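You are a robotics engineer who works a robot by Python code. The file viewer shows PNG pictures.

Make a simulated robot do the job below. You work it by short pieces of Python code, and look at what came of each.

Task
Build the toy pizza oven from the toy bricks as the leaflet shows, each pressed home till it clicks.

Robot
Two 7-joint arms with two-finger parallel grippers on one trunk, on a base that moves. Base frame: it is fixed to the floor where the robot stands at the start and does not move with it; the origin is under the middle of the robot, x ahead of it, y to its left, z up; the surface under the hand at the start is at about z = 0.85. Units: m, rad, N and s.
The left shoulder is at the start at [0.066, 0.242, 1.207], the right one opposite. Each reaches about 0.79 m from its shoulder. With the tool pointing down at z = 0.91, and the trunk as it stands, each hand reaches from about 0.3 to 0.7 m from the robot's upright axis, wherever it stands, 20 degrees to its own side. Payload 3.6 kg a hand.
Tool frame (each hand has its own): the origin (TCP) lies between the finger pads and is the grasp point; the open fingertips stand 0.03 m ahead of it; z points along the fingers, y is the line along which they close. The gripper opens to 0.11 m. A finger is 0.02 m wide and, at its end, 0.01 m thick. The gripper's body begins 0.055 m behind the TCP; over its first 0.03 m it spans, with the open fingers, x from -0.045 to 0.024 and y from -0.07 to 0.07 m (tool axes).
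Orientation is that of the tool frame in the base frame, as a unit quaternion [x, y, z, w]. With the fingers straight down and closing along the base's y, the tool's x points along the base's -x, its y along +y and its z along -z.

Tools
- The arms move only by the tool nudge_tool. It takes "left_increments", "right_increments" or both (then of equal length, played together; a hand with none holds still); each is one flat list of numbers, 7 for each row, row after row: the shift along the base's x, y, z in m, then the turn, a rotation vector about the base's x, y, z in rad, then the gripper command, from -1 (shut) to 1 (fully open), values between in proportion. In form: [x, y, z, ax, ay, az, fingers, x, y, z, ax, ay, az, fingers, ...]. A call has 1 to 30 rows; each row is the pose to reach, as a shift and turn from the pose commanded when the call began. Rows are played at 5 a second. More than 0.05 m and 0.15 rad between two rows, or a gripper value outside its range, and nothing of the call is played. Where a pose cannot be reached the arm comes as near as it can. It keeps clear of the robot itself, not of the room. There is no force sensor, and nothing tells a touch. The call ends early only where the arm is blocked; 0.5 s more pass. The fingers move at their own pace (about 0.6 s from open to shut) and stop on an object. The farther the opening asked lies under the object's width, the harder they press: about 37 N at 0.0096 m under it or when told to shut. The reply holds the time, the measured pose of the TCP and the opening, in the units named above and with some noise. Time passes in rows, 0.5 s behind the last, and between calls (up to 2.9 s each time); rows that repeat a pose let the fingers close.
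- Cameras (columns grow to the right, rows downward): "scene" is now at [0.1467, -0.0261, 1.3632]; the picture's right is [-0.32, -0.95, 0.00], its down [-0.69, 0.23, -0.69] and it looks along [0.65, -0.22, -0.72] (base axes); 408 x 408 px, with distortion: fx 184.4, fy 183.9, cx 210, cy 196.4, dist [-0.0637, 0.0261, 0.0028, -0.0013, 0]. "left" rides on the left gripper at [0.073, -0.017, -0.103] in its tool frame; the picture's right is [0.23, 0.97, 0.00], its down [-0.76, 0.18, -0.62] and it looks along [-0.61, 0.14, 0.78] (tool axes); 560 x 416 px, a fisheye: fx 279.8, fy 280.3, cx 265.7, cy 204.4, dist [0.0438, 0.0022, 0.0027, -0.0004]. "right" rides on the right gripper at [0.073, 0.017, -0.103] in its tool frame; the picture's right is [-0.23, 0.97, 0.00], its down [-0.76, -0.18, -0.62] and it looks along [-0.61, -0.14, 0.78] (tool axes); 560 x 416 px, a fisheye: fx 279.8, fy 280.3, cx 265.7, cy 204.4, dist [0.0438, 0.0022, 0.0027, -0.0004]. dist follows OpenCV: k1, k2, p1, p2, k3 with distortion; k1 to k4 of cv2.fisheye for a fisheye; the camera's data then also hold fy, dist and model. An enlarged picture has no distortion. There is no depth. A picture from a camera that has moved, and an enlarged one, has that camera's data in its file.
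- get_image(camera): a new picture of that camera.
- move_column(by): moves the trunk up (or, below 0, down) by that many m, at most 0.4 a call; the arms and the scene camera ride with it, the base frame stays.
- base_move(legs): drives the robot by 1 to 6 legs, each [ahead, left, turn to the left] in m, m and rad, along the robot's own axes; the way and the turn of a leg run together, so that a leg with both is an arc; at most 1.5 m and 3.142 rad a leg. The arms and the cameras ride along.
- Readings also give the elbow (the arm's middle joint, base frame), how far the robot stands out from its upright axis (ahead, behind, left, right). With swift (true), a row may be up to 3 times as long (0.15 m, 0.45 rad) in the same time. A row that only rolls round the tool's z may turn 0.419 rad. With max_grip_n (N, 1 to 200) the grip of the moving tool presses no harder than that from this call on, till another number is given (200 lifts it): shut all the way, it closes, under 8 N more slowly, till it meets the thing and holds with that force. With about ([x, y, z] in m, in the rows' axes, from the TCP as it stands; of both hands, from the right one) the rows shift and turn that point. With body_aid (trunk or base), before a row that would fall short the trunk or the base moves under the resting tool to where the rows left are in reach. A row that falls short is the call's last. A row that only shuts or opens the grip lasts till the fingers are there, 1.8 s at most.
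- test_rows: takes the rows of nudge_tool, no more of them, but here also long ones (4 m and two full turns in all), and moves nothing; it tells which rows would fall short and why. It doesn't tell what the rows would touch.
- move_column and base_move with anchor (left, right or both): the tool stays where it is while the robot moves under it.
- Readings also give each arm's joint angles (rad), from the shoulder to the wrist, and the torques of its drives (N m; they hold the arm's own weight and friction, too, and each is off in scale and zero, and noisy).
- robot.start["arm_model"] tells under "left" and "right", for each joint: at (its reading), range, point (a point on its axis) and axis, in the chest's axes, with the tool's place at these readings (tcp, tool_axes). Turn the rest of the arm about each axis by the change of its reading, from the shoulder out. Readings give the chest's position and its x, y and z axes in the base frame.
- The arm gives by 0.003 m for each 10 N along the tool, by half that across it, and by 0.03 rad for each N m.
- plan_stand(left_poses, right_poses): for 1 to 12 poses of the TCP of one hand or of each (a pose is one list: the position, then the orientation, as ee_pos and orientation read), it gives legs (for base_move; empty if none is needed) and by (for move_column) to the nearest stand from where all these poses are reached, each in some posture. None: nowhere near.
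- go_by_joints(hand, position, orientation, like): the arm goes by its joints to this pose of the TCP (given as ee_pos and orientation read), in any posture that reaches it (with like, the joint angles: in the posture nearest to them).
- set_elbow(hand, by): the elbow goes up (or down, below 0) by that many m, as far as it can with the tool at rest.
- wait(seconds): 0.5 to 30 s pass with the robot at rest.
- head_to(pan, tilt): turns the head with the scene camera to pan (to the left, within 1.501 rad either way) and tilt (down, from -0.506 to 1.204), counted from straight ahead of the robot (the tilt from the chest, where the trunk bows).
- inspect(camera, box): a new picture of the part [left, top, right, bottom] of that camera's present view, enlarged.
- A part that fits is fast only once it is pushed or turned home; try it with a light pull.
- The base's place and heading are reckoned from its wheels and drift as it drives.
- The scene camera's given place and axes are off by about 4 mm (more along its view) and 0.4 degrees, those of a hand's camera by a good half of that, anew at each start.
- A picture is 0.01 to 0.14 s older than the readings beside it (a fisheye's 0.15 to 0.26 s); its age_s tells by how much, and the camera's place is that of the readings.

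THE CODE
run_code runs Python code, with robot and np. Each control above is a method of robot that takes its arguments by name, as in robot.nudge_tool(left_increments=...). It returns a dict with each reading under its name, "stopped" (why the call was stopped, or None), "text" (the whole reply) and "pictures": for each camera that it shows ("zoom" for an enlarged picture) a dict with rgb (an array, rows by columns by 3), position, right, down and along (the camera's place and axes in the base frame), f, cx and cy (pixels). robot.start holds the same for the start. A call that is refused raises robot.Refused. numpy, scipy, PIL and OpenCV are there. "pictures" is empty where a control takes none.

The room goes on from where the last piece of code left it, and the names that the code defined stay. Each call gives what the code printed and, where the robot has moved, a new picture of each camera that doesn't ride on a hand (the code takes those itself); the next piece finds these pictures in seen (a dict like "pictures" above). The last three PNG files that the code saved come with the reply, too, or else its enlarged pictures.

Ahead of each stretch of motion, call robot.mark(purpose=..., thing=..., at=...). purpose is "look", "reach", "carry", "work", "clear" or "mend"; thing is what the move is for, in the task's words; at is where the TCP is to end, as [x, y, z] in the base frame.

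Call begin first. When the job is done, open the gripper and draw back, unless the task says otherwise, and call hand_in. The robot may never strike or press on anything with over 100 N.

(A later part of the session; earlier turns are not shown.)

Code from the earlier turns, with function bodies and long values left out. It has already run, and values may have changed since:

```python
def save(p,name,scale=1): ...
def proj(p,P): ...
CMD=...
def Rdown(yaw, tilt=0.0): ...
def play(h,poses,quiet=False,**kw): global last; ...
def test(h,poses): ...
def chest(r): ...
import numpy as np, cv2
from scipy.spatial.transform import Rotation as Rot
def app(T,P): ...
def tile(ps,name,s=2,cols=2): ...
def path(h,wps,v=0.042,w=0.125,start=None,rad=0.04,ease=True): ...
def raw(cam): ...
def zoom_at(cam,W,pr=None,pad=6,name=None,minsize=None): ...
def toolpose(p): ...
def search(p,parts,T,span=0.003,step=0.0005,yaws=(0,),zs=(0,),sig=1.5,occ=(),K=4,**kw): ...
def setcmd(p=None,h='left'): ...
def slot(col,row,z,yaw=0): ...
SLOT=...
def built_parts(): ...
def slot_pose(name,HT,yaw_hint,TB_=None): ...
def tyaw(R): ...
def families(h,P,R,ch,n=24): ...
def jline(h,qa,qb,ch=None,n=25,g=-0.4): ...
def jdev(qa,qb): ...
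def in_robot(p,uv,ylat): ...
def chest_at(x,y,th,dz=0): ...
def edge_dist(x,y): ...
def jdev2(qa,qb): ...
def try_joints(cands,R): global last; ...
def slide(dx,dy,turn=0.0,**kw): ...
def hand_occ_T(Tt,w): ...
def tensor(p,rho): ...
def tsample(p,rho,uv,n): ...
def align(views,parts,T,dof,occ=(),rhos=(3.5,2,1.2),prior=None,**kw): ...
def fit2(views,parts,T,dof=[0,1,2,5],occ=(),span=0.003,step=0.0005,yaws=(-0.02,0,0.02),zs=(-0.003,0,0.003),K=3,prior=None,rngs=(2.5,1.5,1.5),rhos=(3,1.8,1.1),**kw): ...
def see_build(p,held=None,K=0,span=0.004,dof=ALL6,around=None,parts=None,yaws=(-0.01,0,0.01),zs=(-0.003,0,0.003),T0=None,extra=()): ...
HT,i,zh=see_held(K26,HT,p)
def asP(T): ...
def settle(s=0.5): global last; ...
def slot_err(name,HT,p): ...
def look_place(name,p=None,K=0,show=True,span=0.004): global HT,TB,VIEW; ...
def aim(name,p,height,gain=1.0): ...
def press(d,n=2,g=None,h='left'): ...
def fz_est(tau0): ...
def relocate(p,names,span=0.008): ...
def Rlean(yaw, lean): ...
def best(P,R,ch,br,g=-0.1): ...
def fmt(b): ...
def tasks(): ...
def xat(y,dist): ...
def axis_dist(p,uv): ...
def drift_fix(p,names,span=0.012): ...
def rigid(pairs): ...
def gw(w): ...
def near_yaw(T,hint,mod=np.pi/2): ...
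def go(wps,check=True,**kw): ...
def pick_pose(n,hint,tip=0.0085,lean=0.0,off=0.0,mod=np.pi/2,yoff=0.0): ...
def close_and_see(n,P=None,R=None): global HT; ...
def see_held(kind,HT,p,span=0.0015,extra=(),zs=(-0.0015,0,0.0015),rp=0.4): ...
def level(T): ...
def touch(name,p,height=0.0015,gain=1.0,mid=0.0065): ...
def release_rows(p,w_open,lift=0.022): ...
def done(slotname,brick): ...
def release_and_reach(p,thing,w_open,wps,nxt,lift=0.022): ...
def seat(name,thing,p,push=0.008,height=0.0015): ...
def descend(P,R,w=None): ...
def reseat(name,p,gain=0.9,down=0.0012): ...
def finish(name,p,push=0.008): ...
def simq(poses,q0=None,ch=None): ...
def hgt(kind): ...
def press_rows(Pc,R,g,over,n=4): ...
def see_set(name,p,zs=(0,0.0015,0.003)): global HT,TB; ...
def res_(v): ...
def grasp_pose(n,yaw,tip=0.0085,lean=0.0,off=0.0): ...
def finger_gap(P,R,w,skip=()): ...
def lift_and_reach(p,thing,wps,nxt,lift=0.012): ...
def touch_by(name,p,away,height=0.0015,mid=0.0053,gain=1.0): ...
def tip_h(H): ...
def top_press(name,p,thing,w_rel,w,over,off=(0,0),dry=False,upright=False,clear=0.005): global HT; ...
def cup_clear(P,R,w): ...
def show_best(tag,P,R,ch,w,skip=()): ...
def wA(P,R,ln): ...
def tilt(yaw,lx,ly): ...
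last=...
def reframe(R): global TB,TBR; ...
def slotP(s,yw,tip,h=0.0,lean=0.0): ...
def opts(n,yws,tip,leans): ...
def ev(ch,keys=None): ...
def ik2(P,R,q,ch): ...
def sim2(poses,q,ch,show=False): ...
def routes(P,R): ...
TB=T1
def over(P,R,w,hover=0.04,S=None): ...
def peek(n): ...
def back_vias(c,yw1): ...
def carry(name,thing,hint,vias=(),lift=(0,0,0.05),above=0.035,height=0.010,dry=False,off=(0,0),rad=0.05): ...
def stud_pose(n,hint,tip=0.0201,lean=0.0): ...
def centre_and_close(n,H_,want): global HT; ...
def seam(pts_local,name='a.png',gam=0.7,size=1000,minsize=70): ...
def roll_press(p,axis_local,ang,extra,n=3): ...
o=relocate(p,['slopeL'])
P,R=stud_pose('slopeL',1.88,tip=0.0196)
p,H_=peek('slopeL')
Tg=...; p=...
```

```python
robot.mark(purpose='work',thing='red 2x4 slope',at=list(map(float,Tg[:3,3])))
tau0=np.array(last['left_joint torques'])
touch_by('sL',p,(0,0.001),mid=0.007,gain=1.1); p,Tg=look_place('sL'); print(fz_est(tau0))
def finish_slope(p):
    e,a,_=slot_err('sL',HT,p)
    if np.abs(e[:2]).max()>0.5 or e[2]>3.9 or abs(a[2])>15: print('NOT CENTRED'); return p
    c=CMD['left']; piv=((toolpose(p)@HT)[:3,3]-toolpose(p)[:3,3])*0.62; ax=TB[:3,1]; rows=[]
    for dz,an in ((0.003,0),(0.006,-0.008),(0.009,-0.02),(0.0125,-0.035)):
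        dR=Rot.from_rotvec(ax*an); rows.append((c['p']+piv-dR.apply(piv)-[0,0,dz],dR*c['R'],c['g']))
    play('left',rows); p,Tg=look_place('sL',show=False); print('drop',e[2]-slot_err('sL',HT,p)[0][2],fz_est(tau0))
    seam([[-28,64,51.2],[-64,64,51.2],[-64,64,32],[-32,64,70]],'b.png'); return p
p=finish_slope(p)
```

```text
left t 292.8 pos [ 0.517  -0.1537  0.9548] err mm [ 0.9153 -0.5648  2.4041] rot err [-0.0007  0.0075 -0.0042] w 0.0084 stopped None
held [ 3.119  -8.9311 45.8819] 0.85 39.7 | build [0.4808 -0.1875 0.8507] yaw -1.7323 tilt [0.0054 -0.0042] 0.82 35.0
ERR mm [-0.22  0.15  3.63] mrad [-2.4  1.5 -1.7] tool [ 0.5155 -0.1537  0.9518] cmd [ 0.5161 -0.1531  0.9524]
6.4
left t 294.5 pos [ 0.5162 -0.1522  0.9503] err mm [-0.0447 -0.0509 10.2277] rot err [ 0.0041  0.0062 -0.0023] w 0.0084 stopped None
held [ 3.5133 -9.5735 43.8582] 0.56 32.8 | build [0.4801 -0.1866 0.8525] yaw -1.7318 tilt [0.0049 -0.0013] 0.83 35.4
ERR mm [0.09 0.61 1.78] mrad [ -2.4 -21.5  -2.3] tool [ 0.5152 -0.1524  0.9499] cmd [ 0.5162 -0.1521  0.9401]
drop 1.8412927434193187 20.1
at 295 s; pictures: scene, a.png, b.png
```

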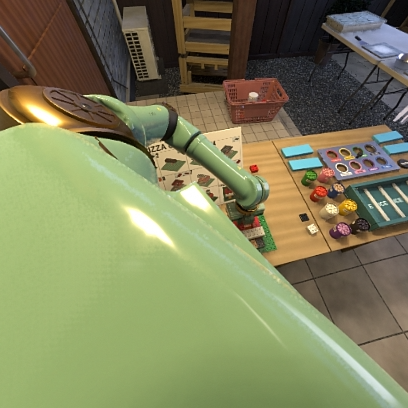

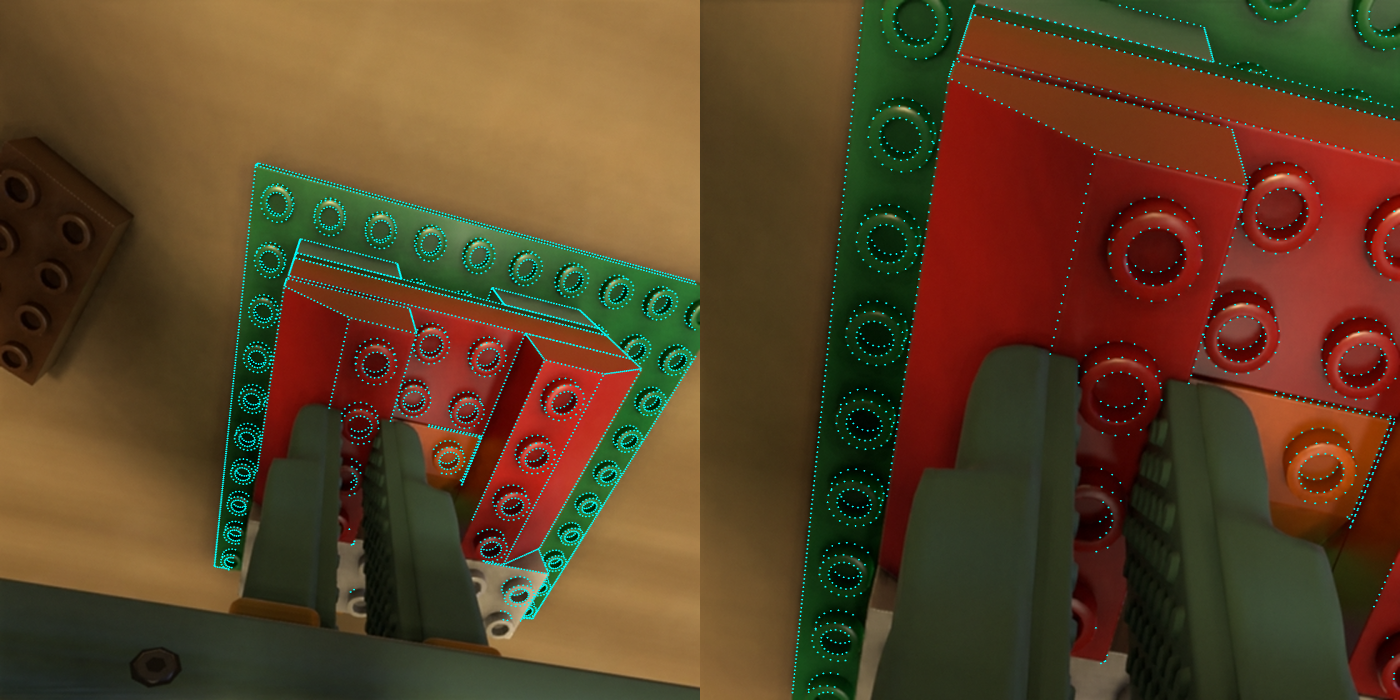

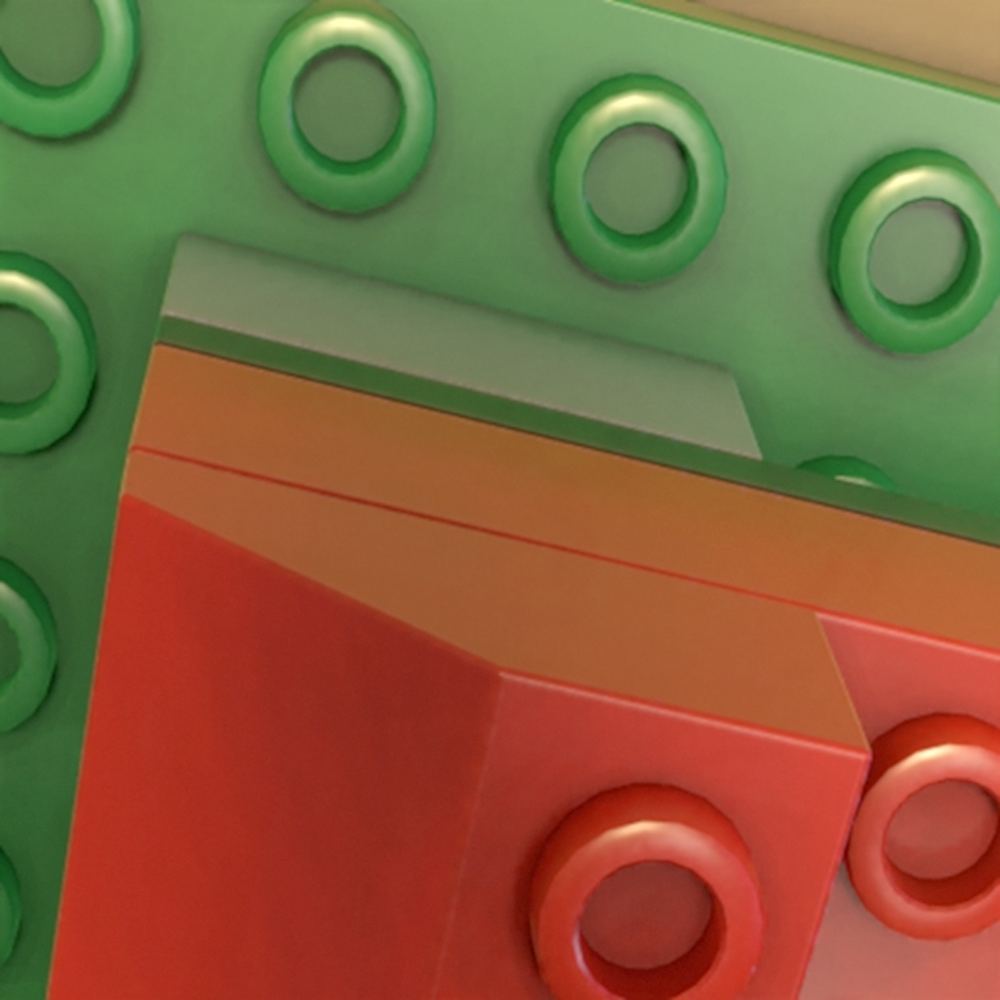

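```python
from scipy.ndimage import map_coordinates
def seam_w(a,b,up=(0,0,1),n=5,half=2.2,ch_=1,pr=None,show=None):
    """integrated darkness of the seam from a to b (plate mm), in mm of height, in n stretches"""
    a,b,up=map(lambda v:np.array(v,float),(a,b,up)); pr=pr or raw('left'); zz=zoom_at('left',app(TB,np.array([a,b])*1e-3),pr,pad=6,minsize=70)
    s=np.linspace(0,1,n*24); h=np.linspace(-half,half,45); Pq=a+(b-a)*s[:,None,None]+up*h[None,:,None]
    uv=proj(zz,app(TB,Pq.reshape(-1,3)*1e-3)); im=zz['rgb'].astype(float)
    I=map_coordinates(im[...,ch_],[uv[:,1],uv[:,0]],order=1).reshape(len(s),len(h)); out=[]
    for blk in np.split(I,n):
        m=blk.mean(0); bg=np.linspace(m[:5].mean(),m[-5:].mean(),len(h)); d=(bg-m)/bg; out.append((round(float(d.sum()*(h[1]-h[0])),2),round(float(h[d.argmax()]),1)))
    return out
pr=raw('left')
print('sL',seam_w((-62,63.75,51.2),(-34,63.75,51.2),pr=pr)); print('sR',seam_w((2,63.75,51.2),(30,63.75,51.2),pr=pr))
H0=HT.copy()
Hn=np.linalg.inv(toolpose(p))@TB@SLOT['sL'][1]
for rp in (0.4,0.05):
    H2,i,_=see_held(SLOT['sL'][0],Hn,p,rp=rp,zs=(0,),span=0.0005); print(slot_err('sL',H2,p)[:2],i,tip_h(H2))
z1=seam([[-64,64,51.2],[-50,64,51.2]],'a.png',minsize=50); z2=seam([[-40,64,51.2],[6,64,51.2]],'b.png',minsize=50)
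```

```text
sL [(0.49, -0.4), (0.54, -0.4), (0.48, -0.4), (0.44, -0.4), (0.38, -0.4)]
sR [(0.25, -0.1), (0.29, 0.0), (0.26, 0.0), (0.26, 0.1), (0.26, 0.1)]
(array([-0.1617,  0.3767,  0.6423]), array([-1.2072, 13.952 , -2.0085])) {'n': 226, 'of': 238, 'inl': 0.87, 'med': 0.27, 'score': 39.7, 'd_mm': 0.19} [ 0.2605  8.1976 18.4262]
(array([-0.0481,  0.421 ,  1.0918]), array([ 0.0462, -0.0139, -0.3174])) {'n': 178, 'of': 206, 'inl': 0.57, 'med': 0.47, 'score': 34.6, 'd_mm': 1.17} [ 0.2959  8.3401 17.8608]
at 295 s; pictures: a.png, b.png
```

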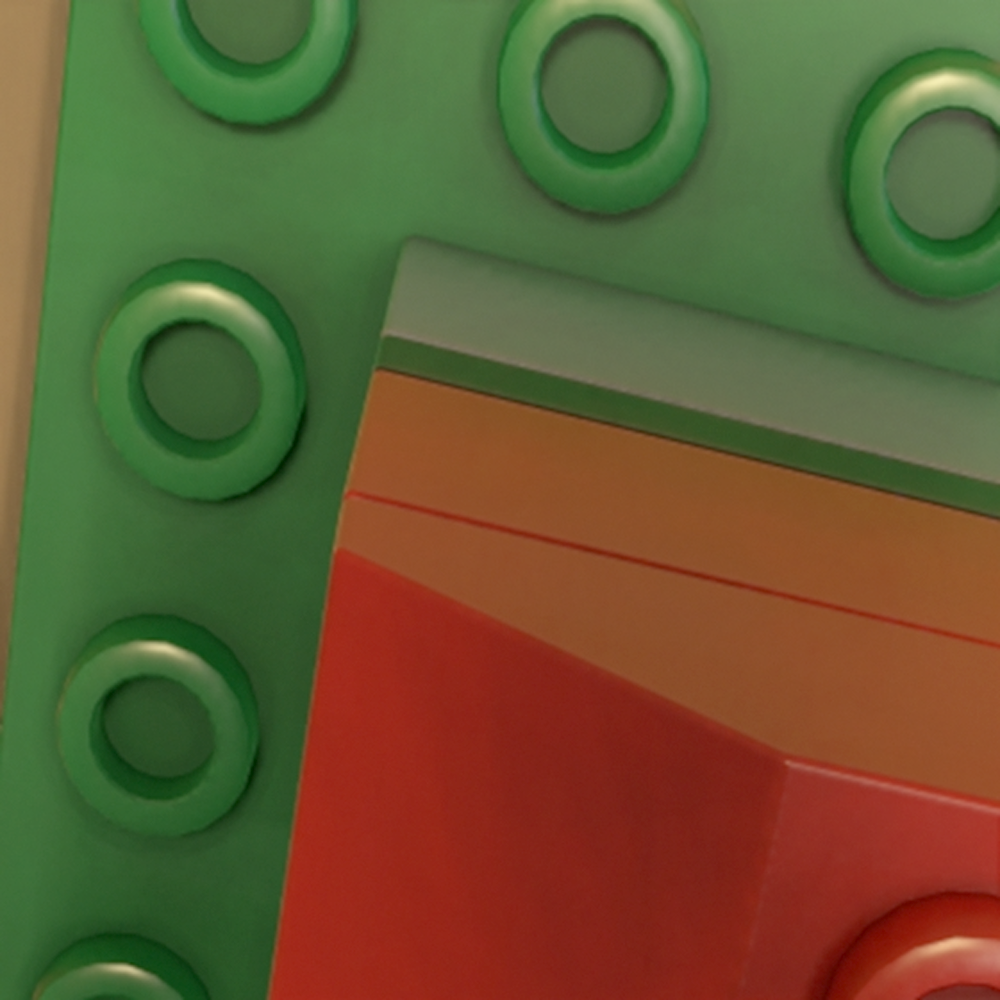

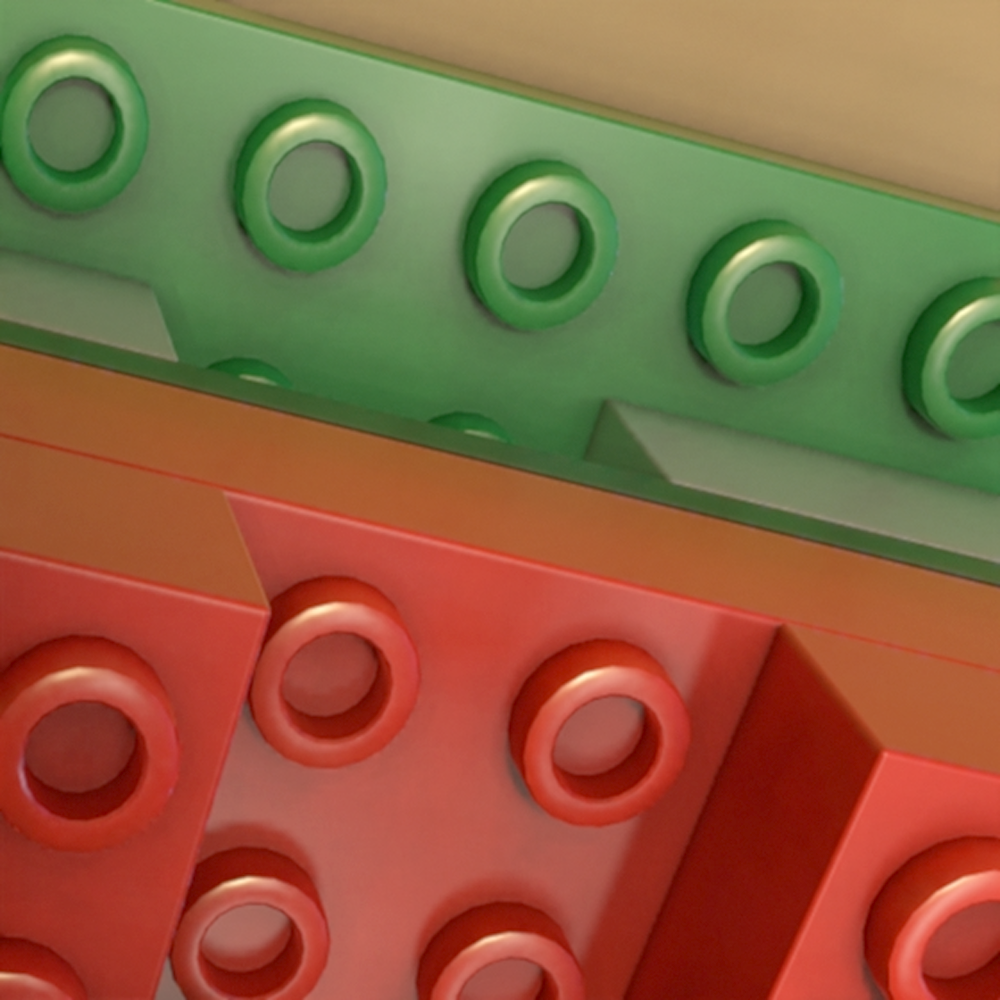

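```python
HT=see_held(SLOT['sL'][0],Hn,p,rp=0.4,zs=(0,),span=0.0005)[0]
roll_press(p,(0,1,0),-0.015,0.0035); p,Tg=look_place('sL',show=False); print(fz_est(tau0),tip_h(HT))
print('sL',seam_w((-62,63.75,51.2),(-34,63.75,51.2))); print('sR',seam_w((2,63.75,51.2),(30,63.75,51.2)))
zz=seam([[-28,64,51.2],[-64,64,51.2],[-64,64,32],[-32,64,70]],'b.png')
```

```text
left t 295.7 pos [ 0.5162 -0.1517  0.9501] err mm [-0.1123  0.0329 13.4523] rot err [ 0.009   0.0045 -0.0043] w 0.0084 stopped None
held [ 3.189  -9.8844 45.1451] 0.87 44.4 | build [0.4806 -0.1861 0.8535] yaw -1.7312 tilt [0.0048 -0.0020] 0.83 35.5
ERR mm [-0.21  0.29  0.25] mrad [-0.4  7.1 -2.5] tool [ 0.5156 -0.1513  0.9507] cmd [ 0.5163 -0.1517  0.9366]
25.8 [ 0.1796  8.151  18.6077]
sL [(0.39, -0.5), (0.42, -0.5), (0.4, -0.4), (0.38, -0.4), (0.36, -0.4)]
sR [(0.25, 0.0), (0.29, 0.1), (0.27, 0.1), (0.27, 0.2), (0.26, 0.2)]
at 296 s; pictures: scene, b.png
```

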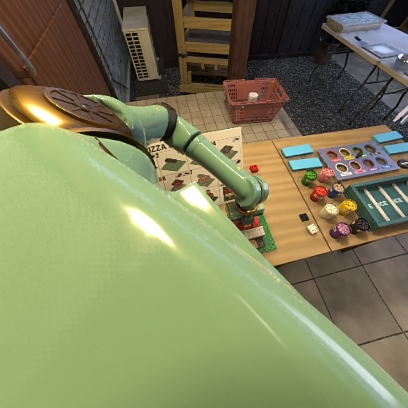

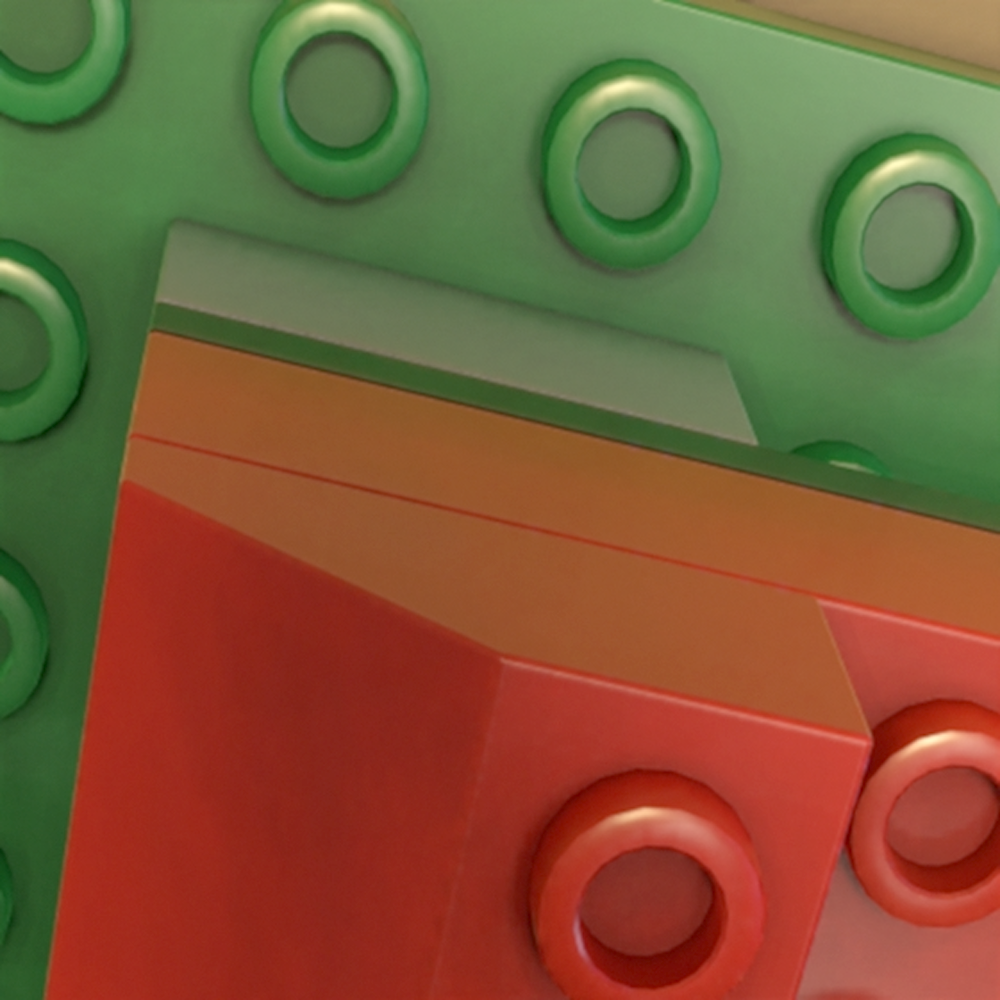

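```python
done('sL','slopeL')
rel=release_rows(p,0.022,0.016); st=dict(p=rel[-1][0],R=rel[-1][1],g=rel[-1][2]); ch=chest(last)
q0=sim2(rel,last['left_joint angles'],ch)[4]
def overB(P,R,w,S,yd=0.06,xd=0.945,hover=0.035):
    y0=tyaw(S['R'])%(2*np.pi); yw=tyaw(R)%(2*np.pi); Y=lambda s,l=0:Rdown(y0+(yw-y0)*s,l)
    return [([0.55,-0.14,1.08],Y(0.15),gw(w),0.08),([0.68,-0.12,1.205],Y(0.35),None,0.08),([0.925,yd-0.06,1.205],Y(0.7),None,0.08),([xd+0.015,(P[1]+yd)/2,1.03],R,None,0.05),(P+[0,0,hover],R,None,0.02)]
for ln in (-0.1,-0.05,0):
  for yd in (0.0,0.06,0.12):
    P,R=pick_pose('redB',4.77,tip=0.02,lean=ln)
    ps=path('left',overB(P,R,0.04,st,yd)+[(P,None,None)],start=st); print(ln,yd,len(ps),sim2(ps,q0,ch),test('left',ps)[:200])
P,R=pick_pose('redB',4.77,tip=0.02); ps=path('left',overB(P,R,0.04,st,0.06)+[(P,None,None)],start=st); sim2(ps,q0,ch,show=True)
```

```text
-0.1 0.0 23 ((0.056, 'hand', array([ 0.82, -0.08,  1.2 ])), 0.21, 0.0001, 0.25, array([ 0.58,  1.33, -1.86,  0.86,  2.61, -0.7 , -0.93]), 0.23) every row is in reach
-0.1 0.06 23 ((0.056, 'hand', array([ 0.84, -0.04,  1.2 ])), 0.21, 0.0001, 0.27, array([ 0.61,  1.33, -1.9 ,  0.86,  2.63, -0.69, -0.94]), 0.26) every row is in reach
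-0.1 0.12 23 ((0.055, 'hand', array([0.95, 0.12, 1.07])), 0.21, 0.0001, 0.28, array([ 0.62,  1.33, -1.92,  0.86,  2.64, -0.69, -0.94]), 0.3) every row is in reach
-0.05 0.0 23 ((0.056, 'hand', array([ 0.82, -0.08,  1.2 ])), 0.19, 0.0001, 0.26, array([ 0.49,  1.35, -1.75,  0.87,  2.67, -0.67, -1.01]), 0.23) every row is in reach
-0.05 0.06 23 ((0.056, 'hand', array([ 0.85, -0.04,  1.2 ])), 0.15, 0.0001, 0.33, array([ 0.53,  1.35, -1.82,  0.87,  2.7 , -0.66, -1.03]), 0.26) every row is in reach
-0.05 0.12 23 ((0.054, 'hand', array([0.95, 0.12, 1.07])), 0.13, 0.0001, 0.33, array([ 0.55,  1.34, -1.84,  0.87,  2.71, -0.66, -1.04]), 0.3) every row is in reach
0 0.0 23 ((0.056, 'hand', array([ 0.82, -0.08,  1.2 ])), 0.09, 0.0001, 0.38, array([ 0.38,  1.36, -1.64,  0.88,  2.74, -0.65, -1.11]), 0.24) every row is in reach
0 0.06 23 ((0.056, 'hand', array([ 0.85, -0.04,  1.2 ])), 0.09, 0.0001, 0.48, array([ 0.38,  1.36, -1.64,  0.88,  2.73, -0.65, -1.11]), 0.27) every row is in reach
0 0.12 23 ((0.054, 'hand', array([0.95, 0.12, 1.07])), 0.09, 0.0001, 0.52, array([ 0.38,  1.36, -1.64,  0.88,  2.74, -0.65, -1.11]), 0.3) every row is in reach
[ 0.523 -0.149  0.99 ] [ 0.91  0.83 -1.59  2.07  1.34 -1.59 -0.15] 0.0 [0.75 0.02 1.26] 0.098 elb
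[ 0.535 -0.145  1.029] [ 0.98  0.89 -1.56  2.16  1.47 -1.67 -0.04] 0.0 [0.76 0.02 1.28] 0.113 elb
[ 0.552 -0.141  1.066] [ 1.06  0.97 -1.53  2.23  1.6  -1.73  0.05] 0.0 [0.78 0.03 1.31] 0.131 elb
[ 0.575 -0.137  1.099] [ 1.13  1.06 -1.5   2.28  1.72 -1.76  0.1 ] 0.0 [0.79 0.05 1.33] 0.142 hand
[ 0.602 -0.132  1.129] [ 1.2   1.16 -1.47  2.31  1.84 -1.79  0.11] 0.0 [0.8  0.07 1.35] 0.137 hand
[ 0.631 -0.127  1.157] [ 1.26  1.26 -1.43  2.3   1.95 -1.82  0.1 ] 0.0 [0.81 0.1  1.37] 0.124 hand
[ 0.663 -0.12   1.181] [ 1.31  1.36 -1.4   2.28  2.04 -1.85  0.08] 0.0 [0.81 0.13 1.39] 0.107 hand
[ 0.699 -0.108  1.197] [ 1.33  1.46 -1.38  2.24  2.1  -1.87  0.04] 0.0 [0.81 0.16 1.4 ] 0.084 hand
[ 0.736 -0.093  1.204] [ 1.34  1.56 -1.37  2.19  2.13 -1.86 -0.02] 0.0 [0.81 0.19 1.41] 0.064 hand
[ 0.772 -0.075  1.205] [ 1.33  1.64 -1.37  2.13  2.13 -1.83 -0.09] 0.0 [0.8  0.21 1.41] 0.056 hand
[ 0.809 -0.057  1.205] [ 1.33  1.71 -1.38  2.04  2.14 -1.8  -0.15] 0.0 [0.8  0.23 1.42] 0.056 hand
[ 0.845 -0.039  1.205] [ 1.33  1.75 -1.39  1.95  2.14 -1.79 -0.21] 0.0 [0.79 0.24 1.42] 0.056 hand
[ 0.881 -0.02   1.202] [ 1.33  1.78 -1.41  1.83  2.14 -1.76 -0.26] 0.0 [0.79 0.25 1.42] 0.064 hand
[0.911 0.003 1.187] [ 1.32  1.81 -1.46  1.73  2.12 -1.69 -0.31] 0.0 [0.79 0.26 1.42] 0.074 hand
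[0.931 0.026 1.161] [ 1.3   1.83 -1.54  1.66  2.08 -1.56 -0.34] 0.0 [0.78 0.26 1.42] 0.08 hand
[0.94  0.048 1.128] [ 1.28  1.83 -1.64  1.61  2.04 -1.41 -0.36] 0.0 [0.78 0.27 1.42] 0.079 hand
[0.947 0.07  1.094] [ 1.26  1.83 -1.75  1.56  2.02 -1.26 -0.37] 0.0 [0.78 0.27 1.42] 0.063 hand
[0.954 0.091 1.06 ] [ 1.24  1.8  -1.87  1.48  2.03 -1.11 -0.4 ] 0.0001 [0.79 0.26 1.41] 0.058 hand
[0.959 0.111 1.025] [ 1.22  1.75 -2.    1.39  2.09 -0.95 -0.47] 0.0 [0.79 0.25 1.41] 0.06 hand
[0.964 0.131 0.99 ] [ 1.2   1.67 -2.15  1.27  2.23 -0.79 -0.63] 0.0 [0.8  0.23 1.4 ] 0.073 hand
[0.967 0.149 0.954] [ 1.05  1.55 -2.23  1.14  2.53 -0.65 -0.91] 0.0001 [0.8  0.2  1.38] 0.089 hand
[0.969 0.16  0.915] [ 0.58  1.42 -1.87  0.96  2.77 -0.62 -1.12] 0.0 [0.8  0.19 1.34] 0.078 fore
[0.969 0.16  0.898] [ 0.38  1.36 -1.64  0.88  2.73 -0.65 -1.11] 0.0 [0.8  0.19 1.32] 0.067 fore
at 296 s; pictures: scene
```

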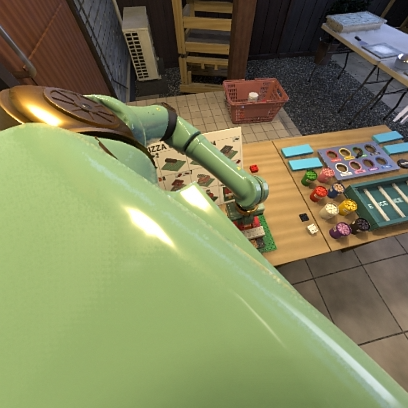

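```python
P,R=pick_pose('redB',4.77,tip=0.02,lean=-0.02)
w_=overB(P,R,0.04,st,0.03); w_[-1]=w_[-1][:3]
r=release_and_reach(p,'red 2x4 slope (left)',0.022,w_,'red 2x4 brick',lift=0.016)
p=settle(); setcmd(p); o=relocate(p,['redB']); tile([p['rgb'][:, 72:488]]+o,'a.png',600)
print(last['left_joint angles'],last['left_elbow'])
P,R=pick_pose('redB',4.77,tip=0.0203,lean=-0.02); print(sim2(path('left',[(P+[0,0,0.022],R,None,0.008),(P,None,None)],v=0.025),last['left_joint angles'],chest(last)))
```

```text
27 rows; least clearance (np.float64(0.056), 'hand', array([ 0.819, -0.069,  1.205])) joint margin 0.15 ik err 0.0001 end q [ 0.94  1.47 -2.22  1.05  2.71 -0.62 -1.05] elbow [0.805 0.186 1.36 ]
left t 302.7 pos [0.9698 0.1603 0.9324] err mm [ 1.1868  1.0039 -0.9657] rot err [-0.0003  0.0023 -0.0034] w 0.0391 stopped None
redB [0.9690 0.1620 0.8530] yaw 1.6277 tilt [0.0000 0.0000] moved mm [ 1.4 -0.7  1.6] 0.69 36.9
[0.922, 1.47, -2.215, 1.038, 2.735, -0.621, -1.073] [0.803, 0.1818, 1.3585]
((0.068, 'fore', array([0.97, 0.16, 0.9 ])), 0.12, 0.0, 0.22, array([ 0.38,  1.37, -1.62,  0.88,  2.68, -0.67, -1.06]), 0.18)
at 303 s; pictures: scene, a.png
```

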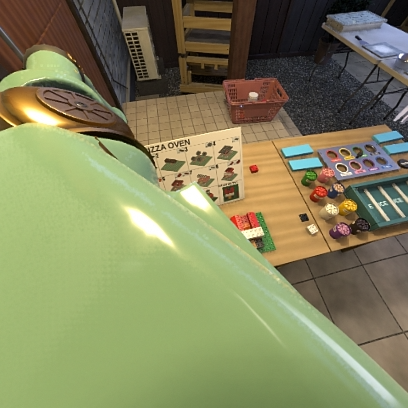

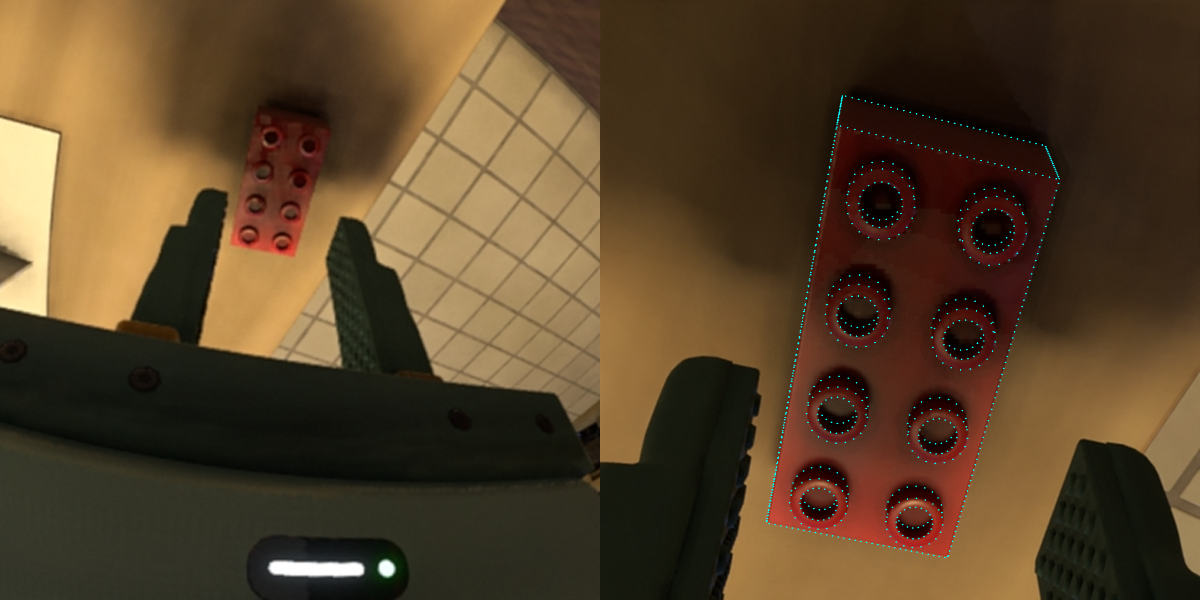

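```python
P,R=pick_pose('redB',4.77,tip=0.0200,lean=-0.015)
robot.mark(purpose='reach',thing='red 2x4 brick',at=list(map(float,P)))
r=descend(P,R); p,H_=peek('redB'); print(last['left_joint angles'])
```

```text
4 rows; least clearance (np.float64(0.07), 'fore', array([0.97 , 0.159, 0.9  ])) joint margin 0.00 ik err 0.0001 end q [ 0.6   1.36 -1.95  0.88  2.86 -0.63 -1.17] elbow [0.798 0.172 1.323]
left t 304.3 pos [0.9698 0.1596 0.9014] err mm [-0.1564  0.9186  1.4144] rot err [-0.0052  0.0037 -0.0017] w 0.0391 stopped None
tip in brick frame [-0.24  0.74 21.83] z axis [ 0.0066 -0.0038 -1.    ] x axis [ 1.     -0.0041  0.0066] 0.69 37.4
[0.609, 1.36, -1.962, 0.887, 2.882, -0.635, -1.182]
at 304 s; pictures: scene, b.png
```

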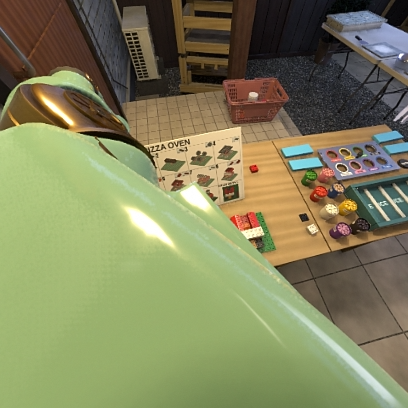

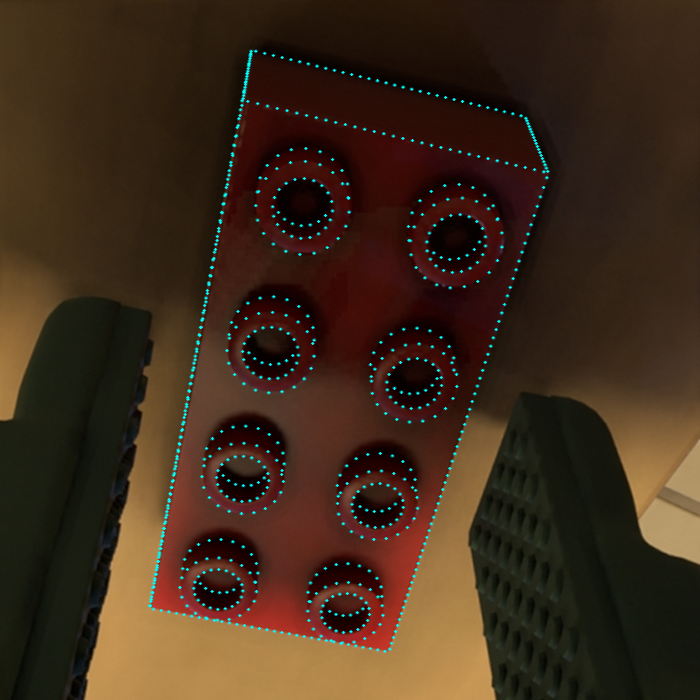

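```python
p=centre_and_close('redB',H_,(0,0.3,20.5))
def back_vias(c,yw1,yd=0.03,last_=(0.545,-0.165,1.09)):
    y0=tyaw(c['R'])%(2*np.pi); Y=lambda s:Rdown(y0+(yw1-y0)*s); P=c['p']; yd=min(P[1],yd)
    return [([max(P[0]-0.005,0.95),(P[1]+yd)/2,1.04],Y(0.02)),([0.925,yd-0.06,1.215],Y(0.3)),([0.68,-0.15,1.215],Y(0.65)),(last_,Y(0.9))]
carry('rM','red 2x4 brick',2.98,vias=back_vias(CMD['left'],2.98),lift=(0.0,-0.003,0.04),above=0.03,height=0.027,off=(0,0.005),rad=0.08,dry=True)
```

```text
left t 305.5 pos [0.9712 0.1586 0.9   ] err mm [ 0.8154 -0.3538  1.3389] rot err [-0.0052  0.0037 -0.0017] w 0.0245 stopped None
tip [ 0.6   0.06 19.03] {'n': 363, 'of': 422, 'inl': 0.64, 'med': 0.44, 'score': 34.0, 'd_mm': 0.19} z axis [ 0.0076 -0.003  -1.    ] x axis [ 1.     -0.0013  0.0076]
load to leaflet 0.050
[0.97  0.157 0.924] [ 0.6   1.45 -1.86  1.    2.69 -0.64 -1.05] 0.0 [0.8  0.19 1.35] 0.082 hand
[0.969 0.142 0.962] [ 0.75  1.57 -1.86  1.16  2.44 -0.69 -0.83] 0.0001 [0.8  0.2  1.38] 0.088 hand
[0.967 0.12  0.998] [ 0.83  1.66 -1.78  1.28  2.25 -0.8  -0.65] 0.0 [0.8  0.22 1.4 ] 0.074 hand
[0.964 0.097 1.034] [ 0.88  1.73 -1.68  1.38  2.15 -0.93 -0.52] 0.0 [0.8  0.23 1.42] 0.066 hand
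[0.958 0.074 1.068] [ 0.91  1.77 -1.58  1.47  2.1  -1.07 -0.44] 0.0001 [0.79 0.24 1.43] 0.065 hand
[0.951 0.05  1.102] [ 0.94  1.8  -1.48  1.54  2.08 -1.22 -0.4 ] 0.0 [0.79 0.24 1.43] 0.071 hand
[0.943 0.026 1.136] [ 0.97  1.8  -1.37  1.59  2.1  -1.37 -0.37] 0.0 [0.79 0.25 1.44] 0.088 hand
[0.934 0.002 1.169] [ 1.    1.79 -1.27  1.63  2.13 -1.53 -0.34] 0.0 [0.79 0.24 1.44] 0.106 hand
[ 0.915 -0.023  1.195] [ 1.02  1.76 -1.17  1.69  2.16 -1.67 -0.29] 0.0 [0.79 0.24 1.43] 0.099 hand
[ 0.885 -0.047  1.211] [ 1.03  1.73 -1.11  1.78  2.18 -1.76 -0.24] 0.0 [0.8  0.23 1.43] 0.087 hand
[ 0.848 -0.068  1.215] [ 1.04  1.69 -1.07  1.89  2.18 -1.81 -0.17] 0.0 [0.8  0.22 1.42] 0.071 hand
[ 0.811 -0.086  1.215] [ 1.04  1.63 -1.05  1.98  2.18 -1.85 -0.1 ] 0.0 [0.8  0.2  1.42] 0.066 hand
[ 0.773 -0.104  1.215] [ 1.05  1.56 -1.03  2.06  2.18 -1.92 -0.02] 0.0 [0.81 0.18 1.4 ] 0.066 hand
[ 0.735 -0.123  1.214] [ 1.06  1.46 -1.02  2.12  2.19 -1.99  0.06] 0.0 [0.81 0.16 1.39] 0.078 hand
[ 0.697 -0.138  1.206] [ 1.07  1.35 -1.03  2.17  2.18 -2.04  0.12] 0.0 [0.81 0.13 1.37] 0.098 hand
[ 0.66  -0.149  1.19 ] [ 1.06  1.24 -1.06  2.21  2.13 -2.05  0.15] 0.0 [0.81 0.1  1.36] 0.12 hand
[ 0.627 -0.156  1.165] [ 1.02  1.15 -1.1   2.24  2.04 -2.04  0.15] 0.0 [0.8  0.07 1.34] 0.137 hand
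[ 0.596 -0.159  1.137] [ 0.96  1.05 -1.14  2.24  1.94 -2.03  0.12] 0.0 [0.79 0.06 1.31] 0.139 up
[ 0.567 -0.163  1.107] [ 0.9   0.95 -1.18  2.22  1.83 -2.02  0.08] 0.0 [0.77 0.04 1.29] 0.116 up
[ 0.543 -0.167  1.073] [ 0.83  0.86 -1.21  2.17  1.71 -2.01  0.01] 0.0 [0.76 0.03 1.26] 0.096 up
[ 0.526 -0.173  1.035] [ 0.75  0.78 -1.22  2.08  1.58 -1.96 -0.12] 0.0 [0.74 0.02 1.23] 0.081 up
[ 0.517 -0.177  0.994] [ 0.68  0.72 -1.23  1.98  1.44 -1.88 -0.26] 0.0 [0.72 0.02 1.21] 0.074 up
[ 0.517 -0.177  0.982] [ 0.65  0.71 -1.23  1.95  1.4  -1.85 -0.29] 0.0 [0.72 0.03 1.21] 0.073 up
[ 0.517 -0.177  0.978] [ 0.65  0.7  -1.23  1.94  1.39 -1.84 -0.3 ] 0.0 [0.72 0.03 1.2 ] 0.072 up
24 ((0.065, 'hand', array([0.96, 0.07, 1.07])), 0.18, 0.0001, 0.25, array([ 0.65,  0.7 , -1.23,  1.94,  1.39, -1.84, -0.3 ]), 0.25)
NOT PLAYED: every row is in reach
at 306 s; pictures: scene, b.png
```

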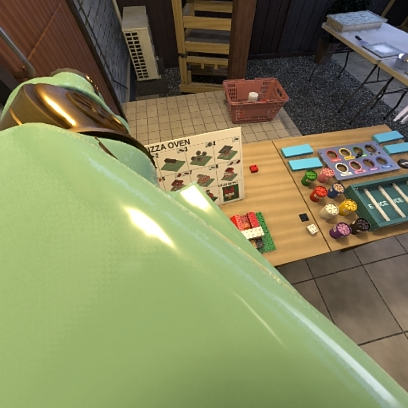

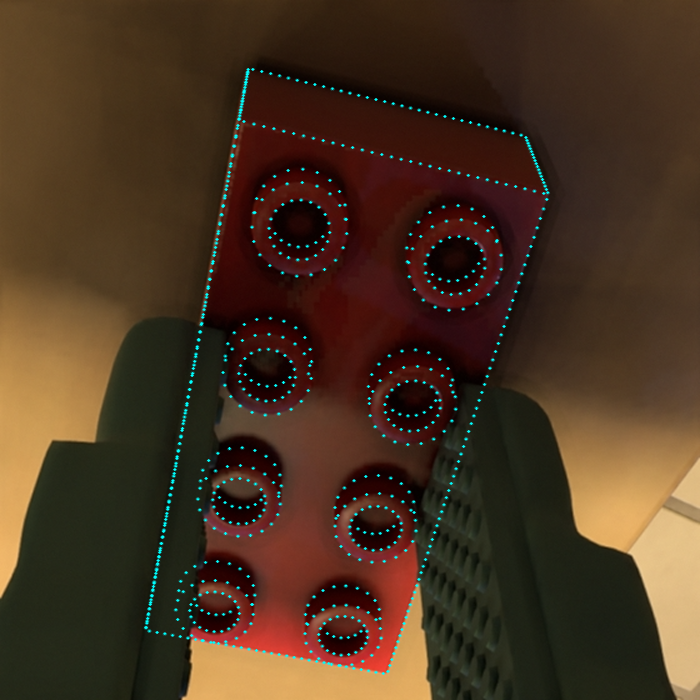

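```python
r=carry('rM','red 2x4 brick',2.98,vias=back_vias(CMD['left'],2.98),lift=(0.0,-0.003,0.04),above=0.03,height=0.028,off=(0,0.005),rad=0.08)
if r is not None and not r['stopped']: p,Tg=look_place('rM',K=2); print(last['left_joint angles'],last['left_elbow'],tip_h(HT))
```

```text
load to leaflet 0.050
24 ((0.065, 'hand', array([0.96, 0.07, 1.07])), 0.18, 0.0001, 0.25, array([ 0.65,  0.7 , -1.23,  1.94,  1.39, -1.84, -0.3 ]), 0.25)
left t 310.6 pos [ 0.5152 -0.1755  0.9793] err mm [-1.8259  1.034   0.6181] rot err [ 0.0019  0.0037 -0.0004] w 0.0245 stopped None
held [ 2.2463 -0.8856 45.933 ] 0.76 34.4 | build [0.4815 -0.1839 0.8522] yaw -1.7245 tilt [0.0061 -0.0037] 0.73 34.5
ERR mm [ 1.7   2.63 28.63] mrad [-9.2  7.8 -1.6] tool [ 0.5149 -0.1763  0.9781] cmd [ 0.517  -0.1765  0.9787]
[0.593, 0.686, -1.166, 1.936, 1.388, -1.881, -0.311] [0.7132, 0.0362, 1.1999] [ 0.5344  0.0093 18.9409]
at 311 s; pictures: scene, a.png
```

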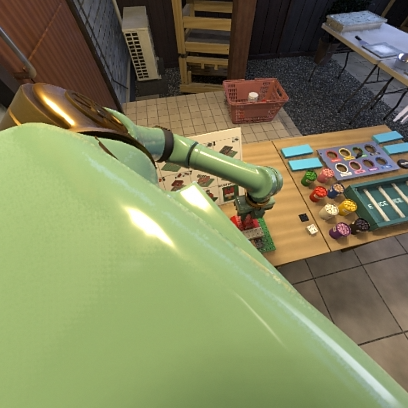

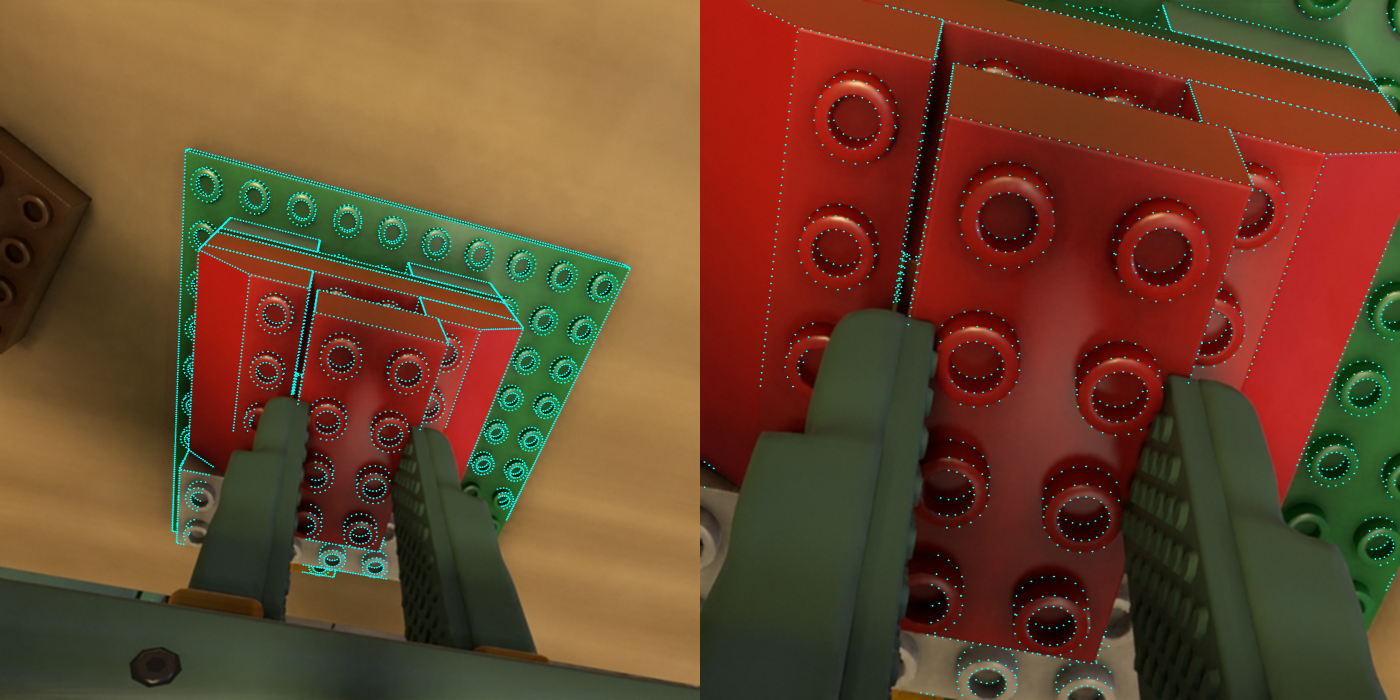

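```python
def step_to(name,p,height,keep=(0,0),gain=1.0,n=3):
    P,R=aim(name,p,height,gain); P=P+TB[:3,:3]@np.r_[keep,0]*gain; c=CMD['left']; g=c['g']
    rows=[(np.r_[P[:2],c['p'][2]+(P[2]-c['p'][2])*(k+1)/n],R,g) for k in range(n)]
    return play('left',rows)
robot.mark(purpose='work',thing='red 2x4 brick',at=list(map(float,Tg[:3,3])))
tau0=np.array(last['left_joint torques'])
step_to('rM',p,0.0212,keep=(0,0.0026)); p,Tg=look_place('rM'); print(fz_est(tau0))
```

```text
left t 312.0 pos [ 0.5153 -0.1757  0.9723] err mm [-1.697  -1.4424  1.0503] rot err [0.0103 0.0036 0.0001] w 0.0245 stopped None
held [ 2.2674 -0.9512 45.8827] 0.79 36.2 | build [0.4819 -0.1837 0.8527] yaw -1.7258 tilt [0.0055 -0.0033] 0.75 34.8
ERR mm [-0.18  2.44 21.58] mrad [-2.2 10.  -4.2] tool [ 0.5151 -0.1741  0.9715] cmd [ 0.517  -0.1743  0.9712]
1.2
at 313 s; pictures: scene, a.png
```

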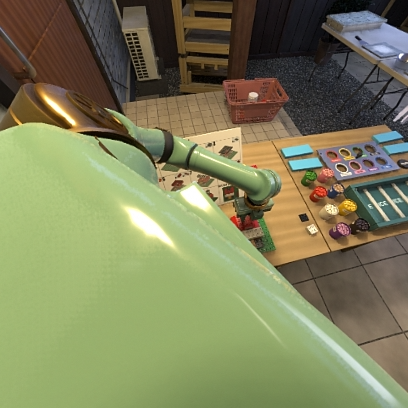

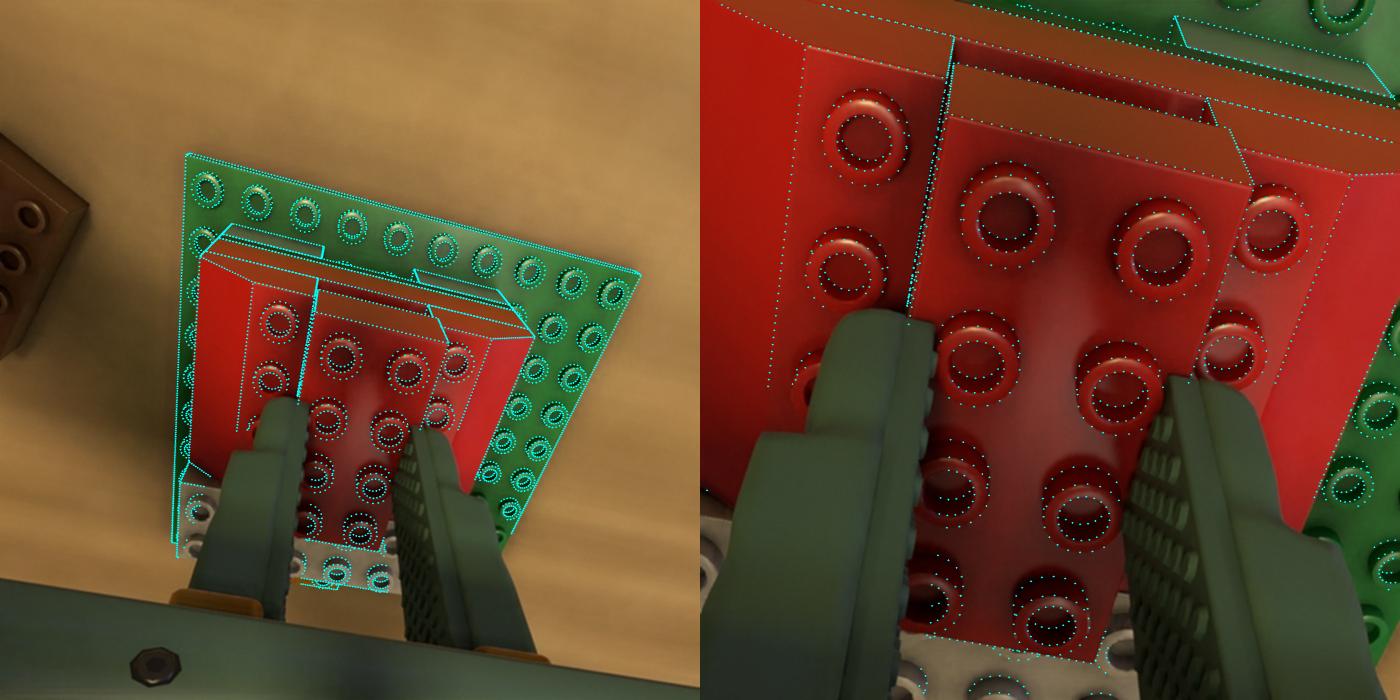

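```python
press(0.0065,2); p,Tg=look_place('rM'); print(fz_est(tau0))
```

```text
left t 313.5 pos [ 0.5158 -0.1754  0.9647] err mm [-1.197  -1.1424 -0.0497] rot err [0.0045 0.0061 0.0021] w 0.0245 stopped None
held [ 2.2527 -0.9807 45.8591] 0.8 35.9 | build [0.4816 -0.1844 0.8532] yaw -1.7297 tilt [0.0041 -0.0032] 0.76 35.2
ERR mm [ 0.26  2.3  15.34] mrad [-5.9  4.4  1.6] tool [ 0.515  -0.1749  0.9657] cmd [ 0.517  -0.1743  0.9647]
0.1
at 314 s; pictures: scene, a.png
```

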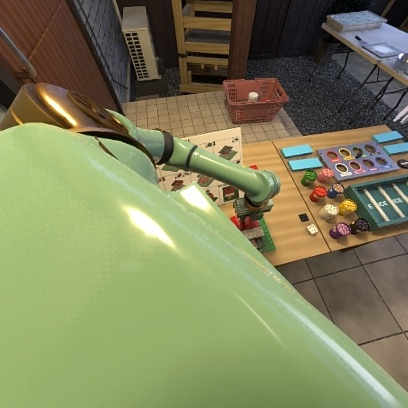

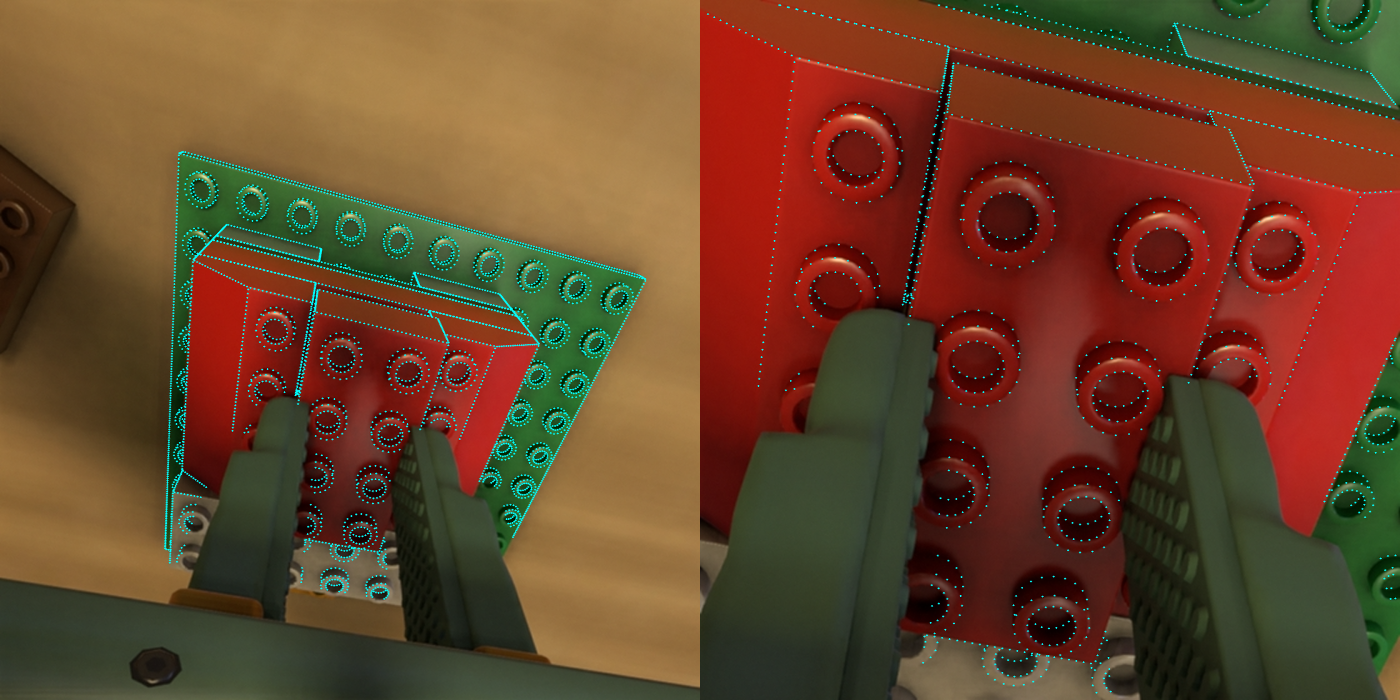

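```python
touch_by('rM',p,(0,0.0008),mid=0.007,gain=1.2,height=0.002); p,Tg=look_place('rM'); print(fz_est(tau0),tip_h(HT))
```

```text
left t 315.6 pos [ 0.5122 -0.1735  0.9551] err mm [-1.8986 -0.3559  3.7112] rot err [0.0053 0.0055 0.0037] w 0.0245 stopped None
held [ 2.2183 -1.0306 45.9212] 0.81 37.7 | build [0.4807 -0.1833 0.8521] yaw -1.7276 tilt [0.0051 -0.0044] 0.76 35.8
ERR mm [-0.57 -0.14  4.27] mrad [2.  6.6 0.7] tool [ 0.5113 -0.1726  0.9536] cmd [ 0.5141 -0.1731  0.9514]
5.3 [ 0.5175 -0.0034 18.9323]
at 316 s; pictures: scene, a.png
```

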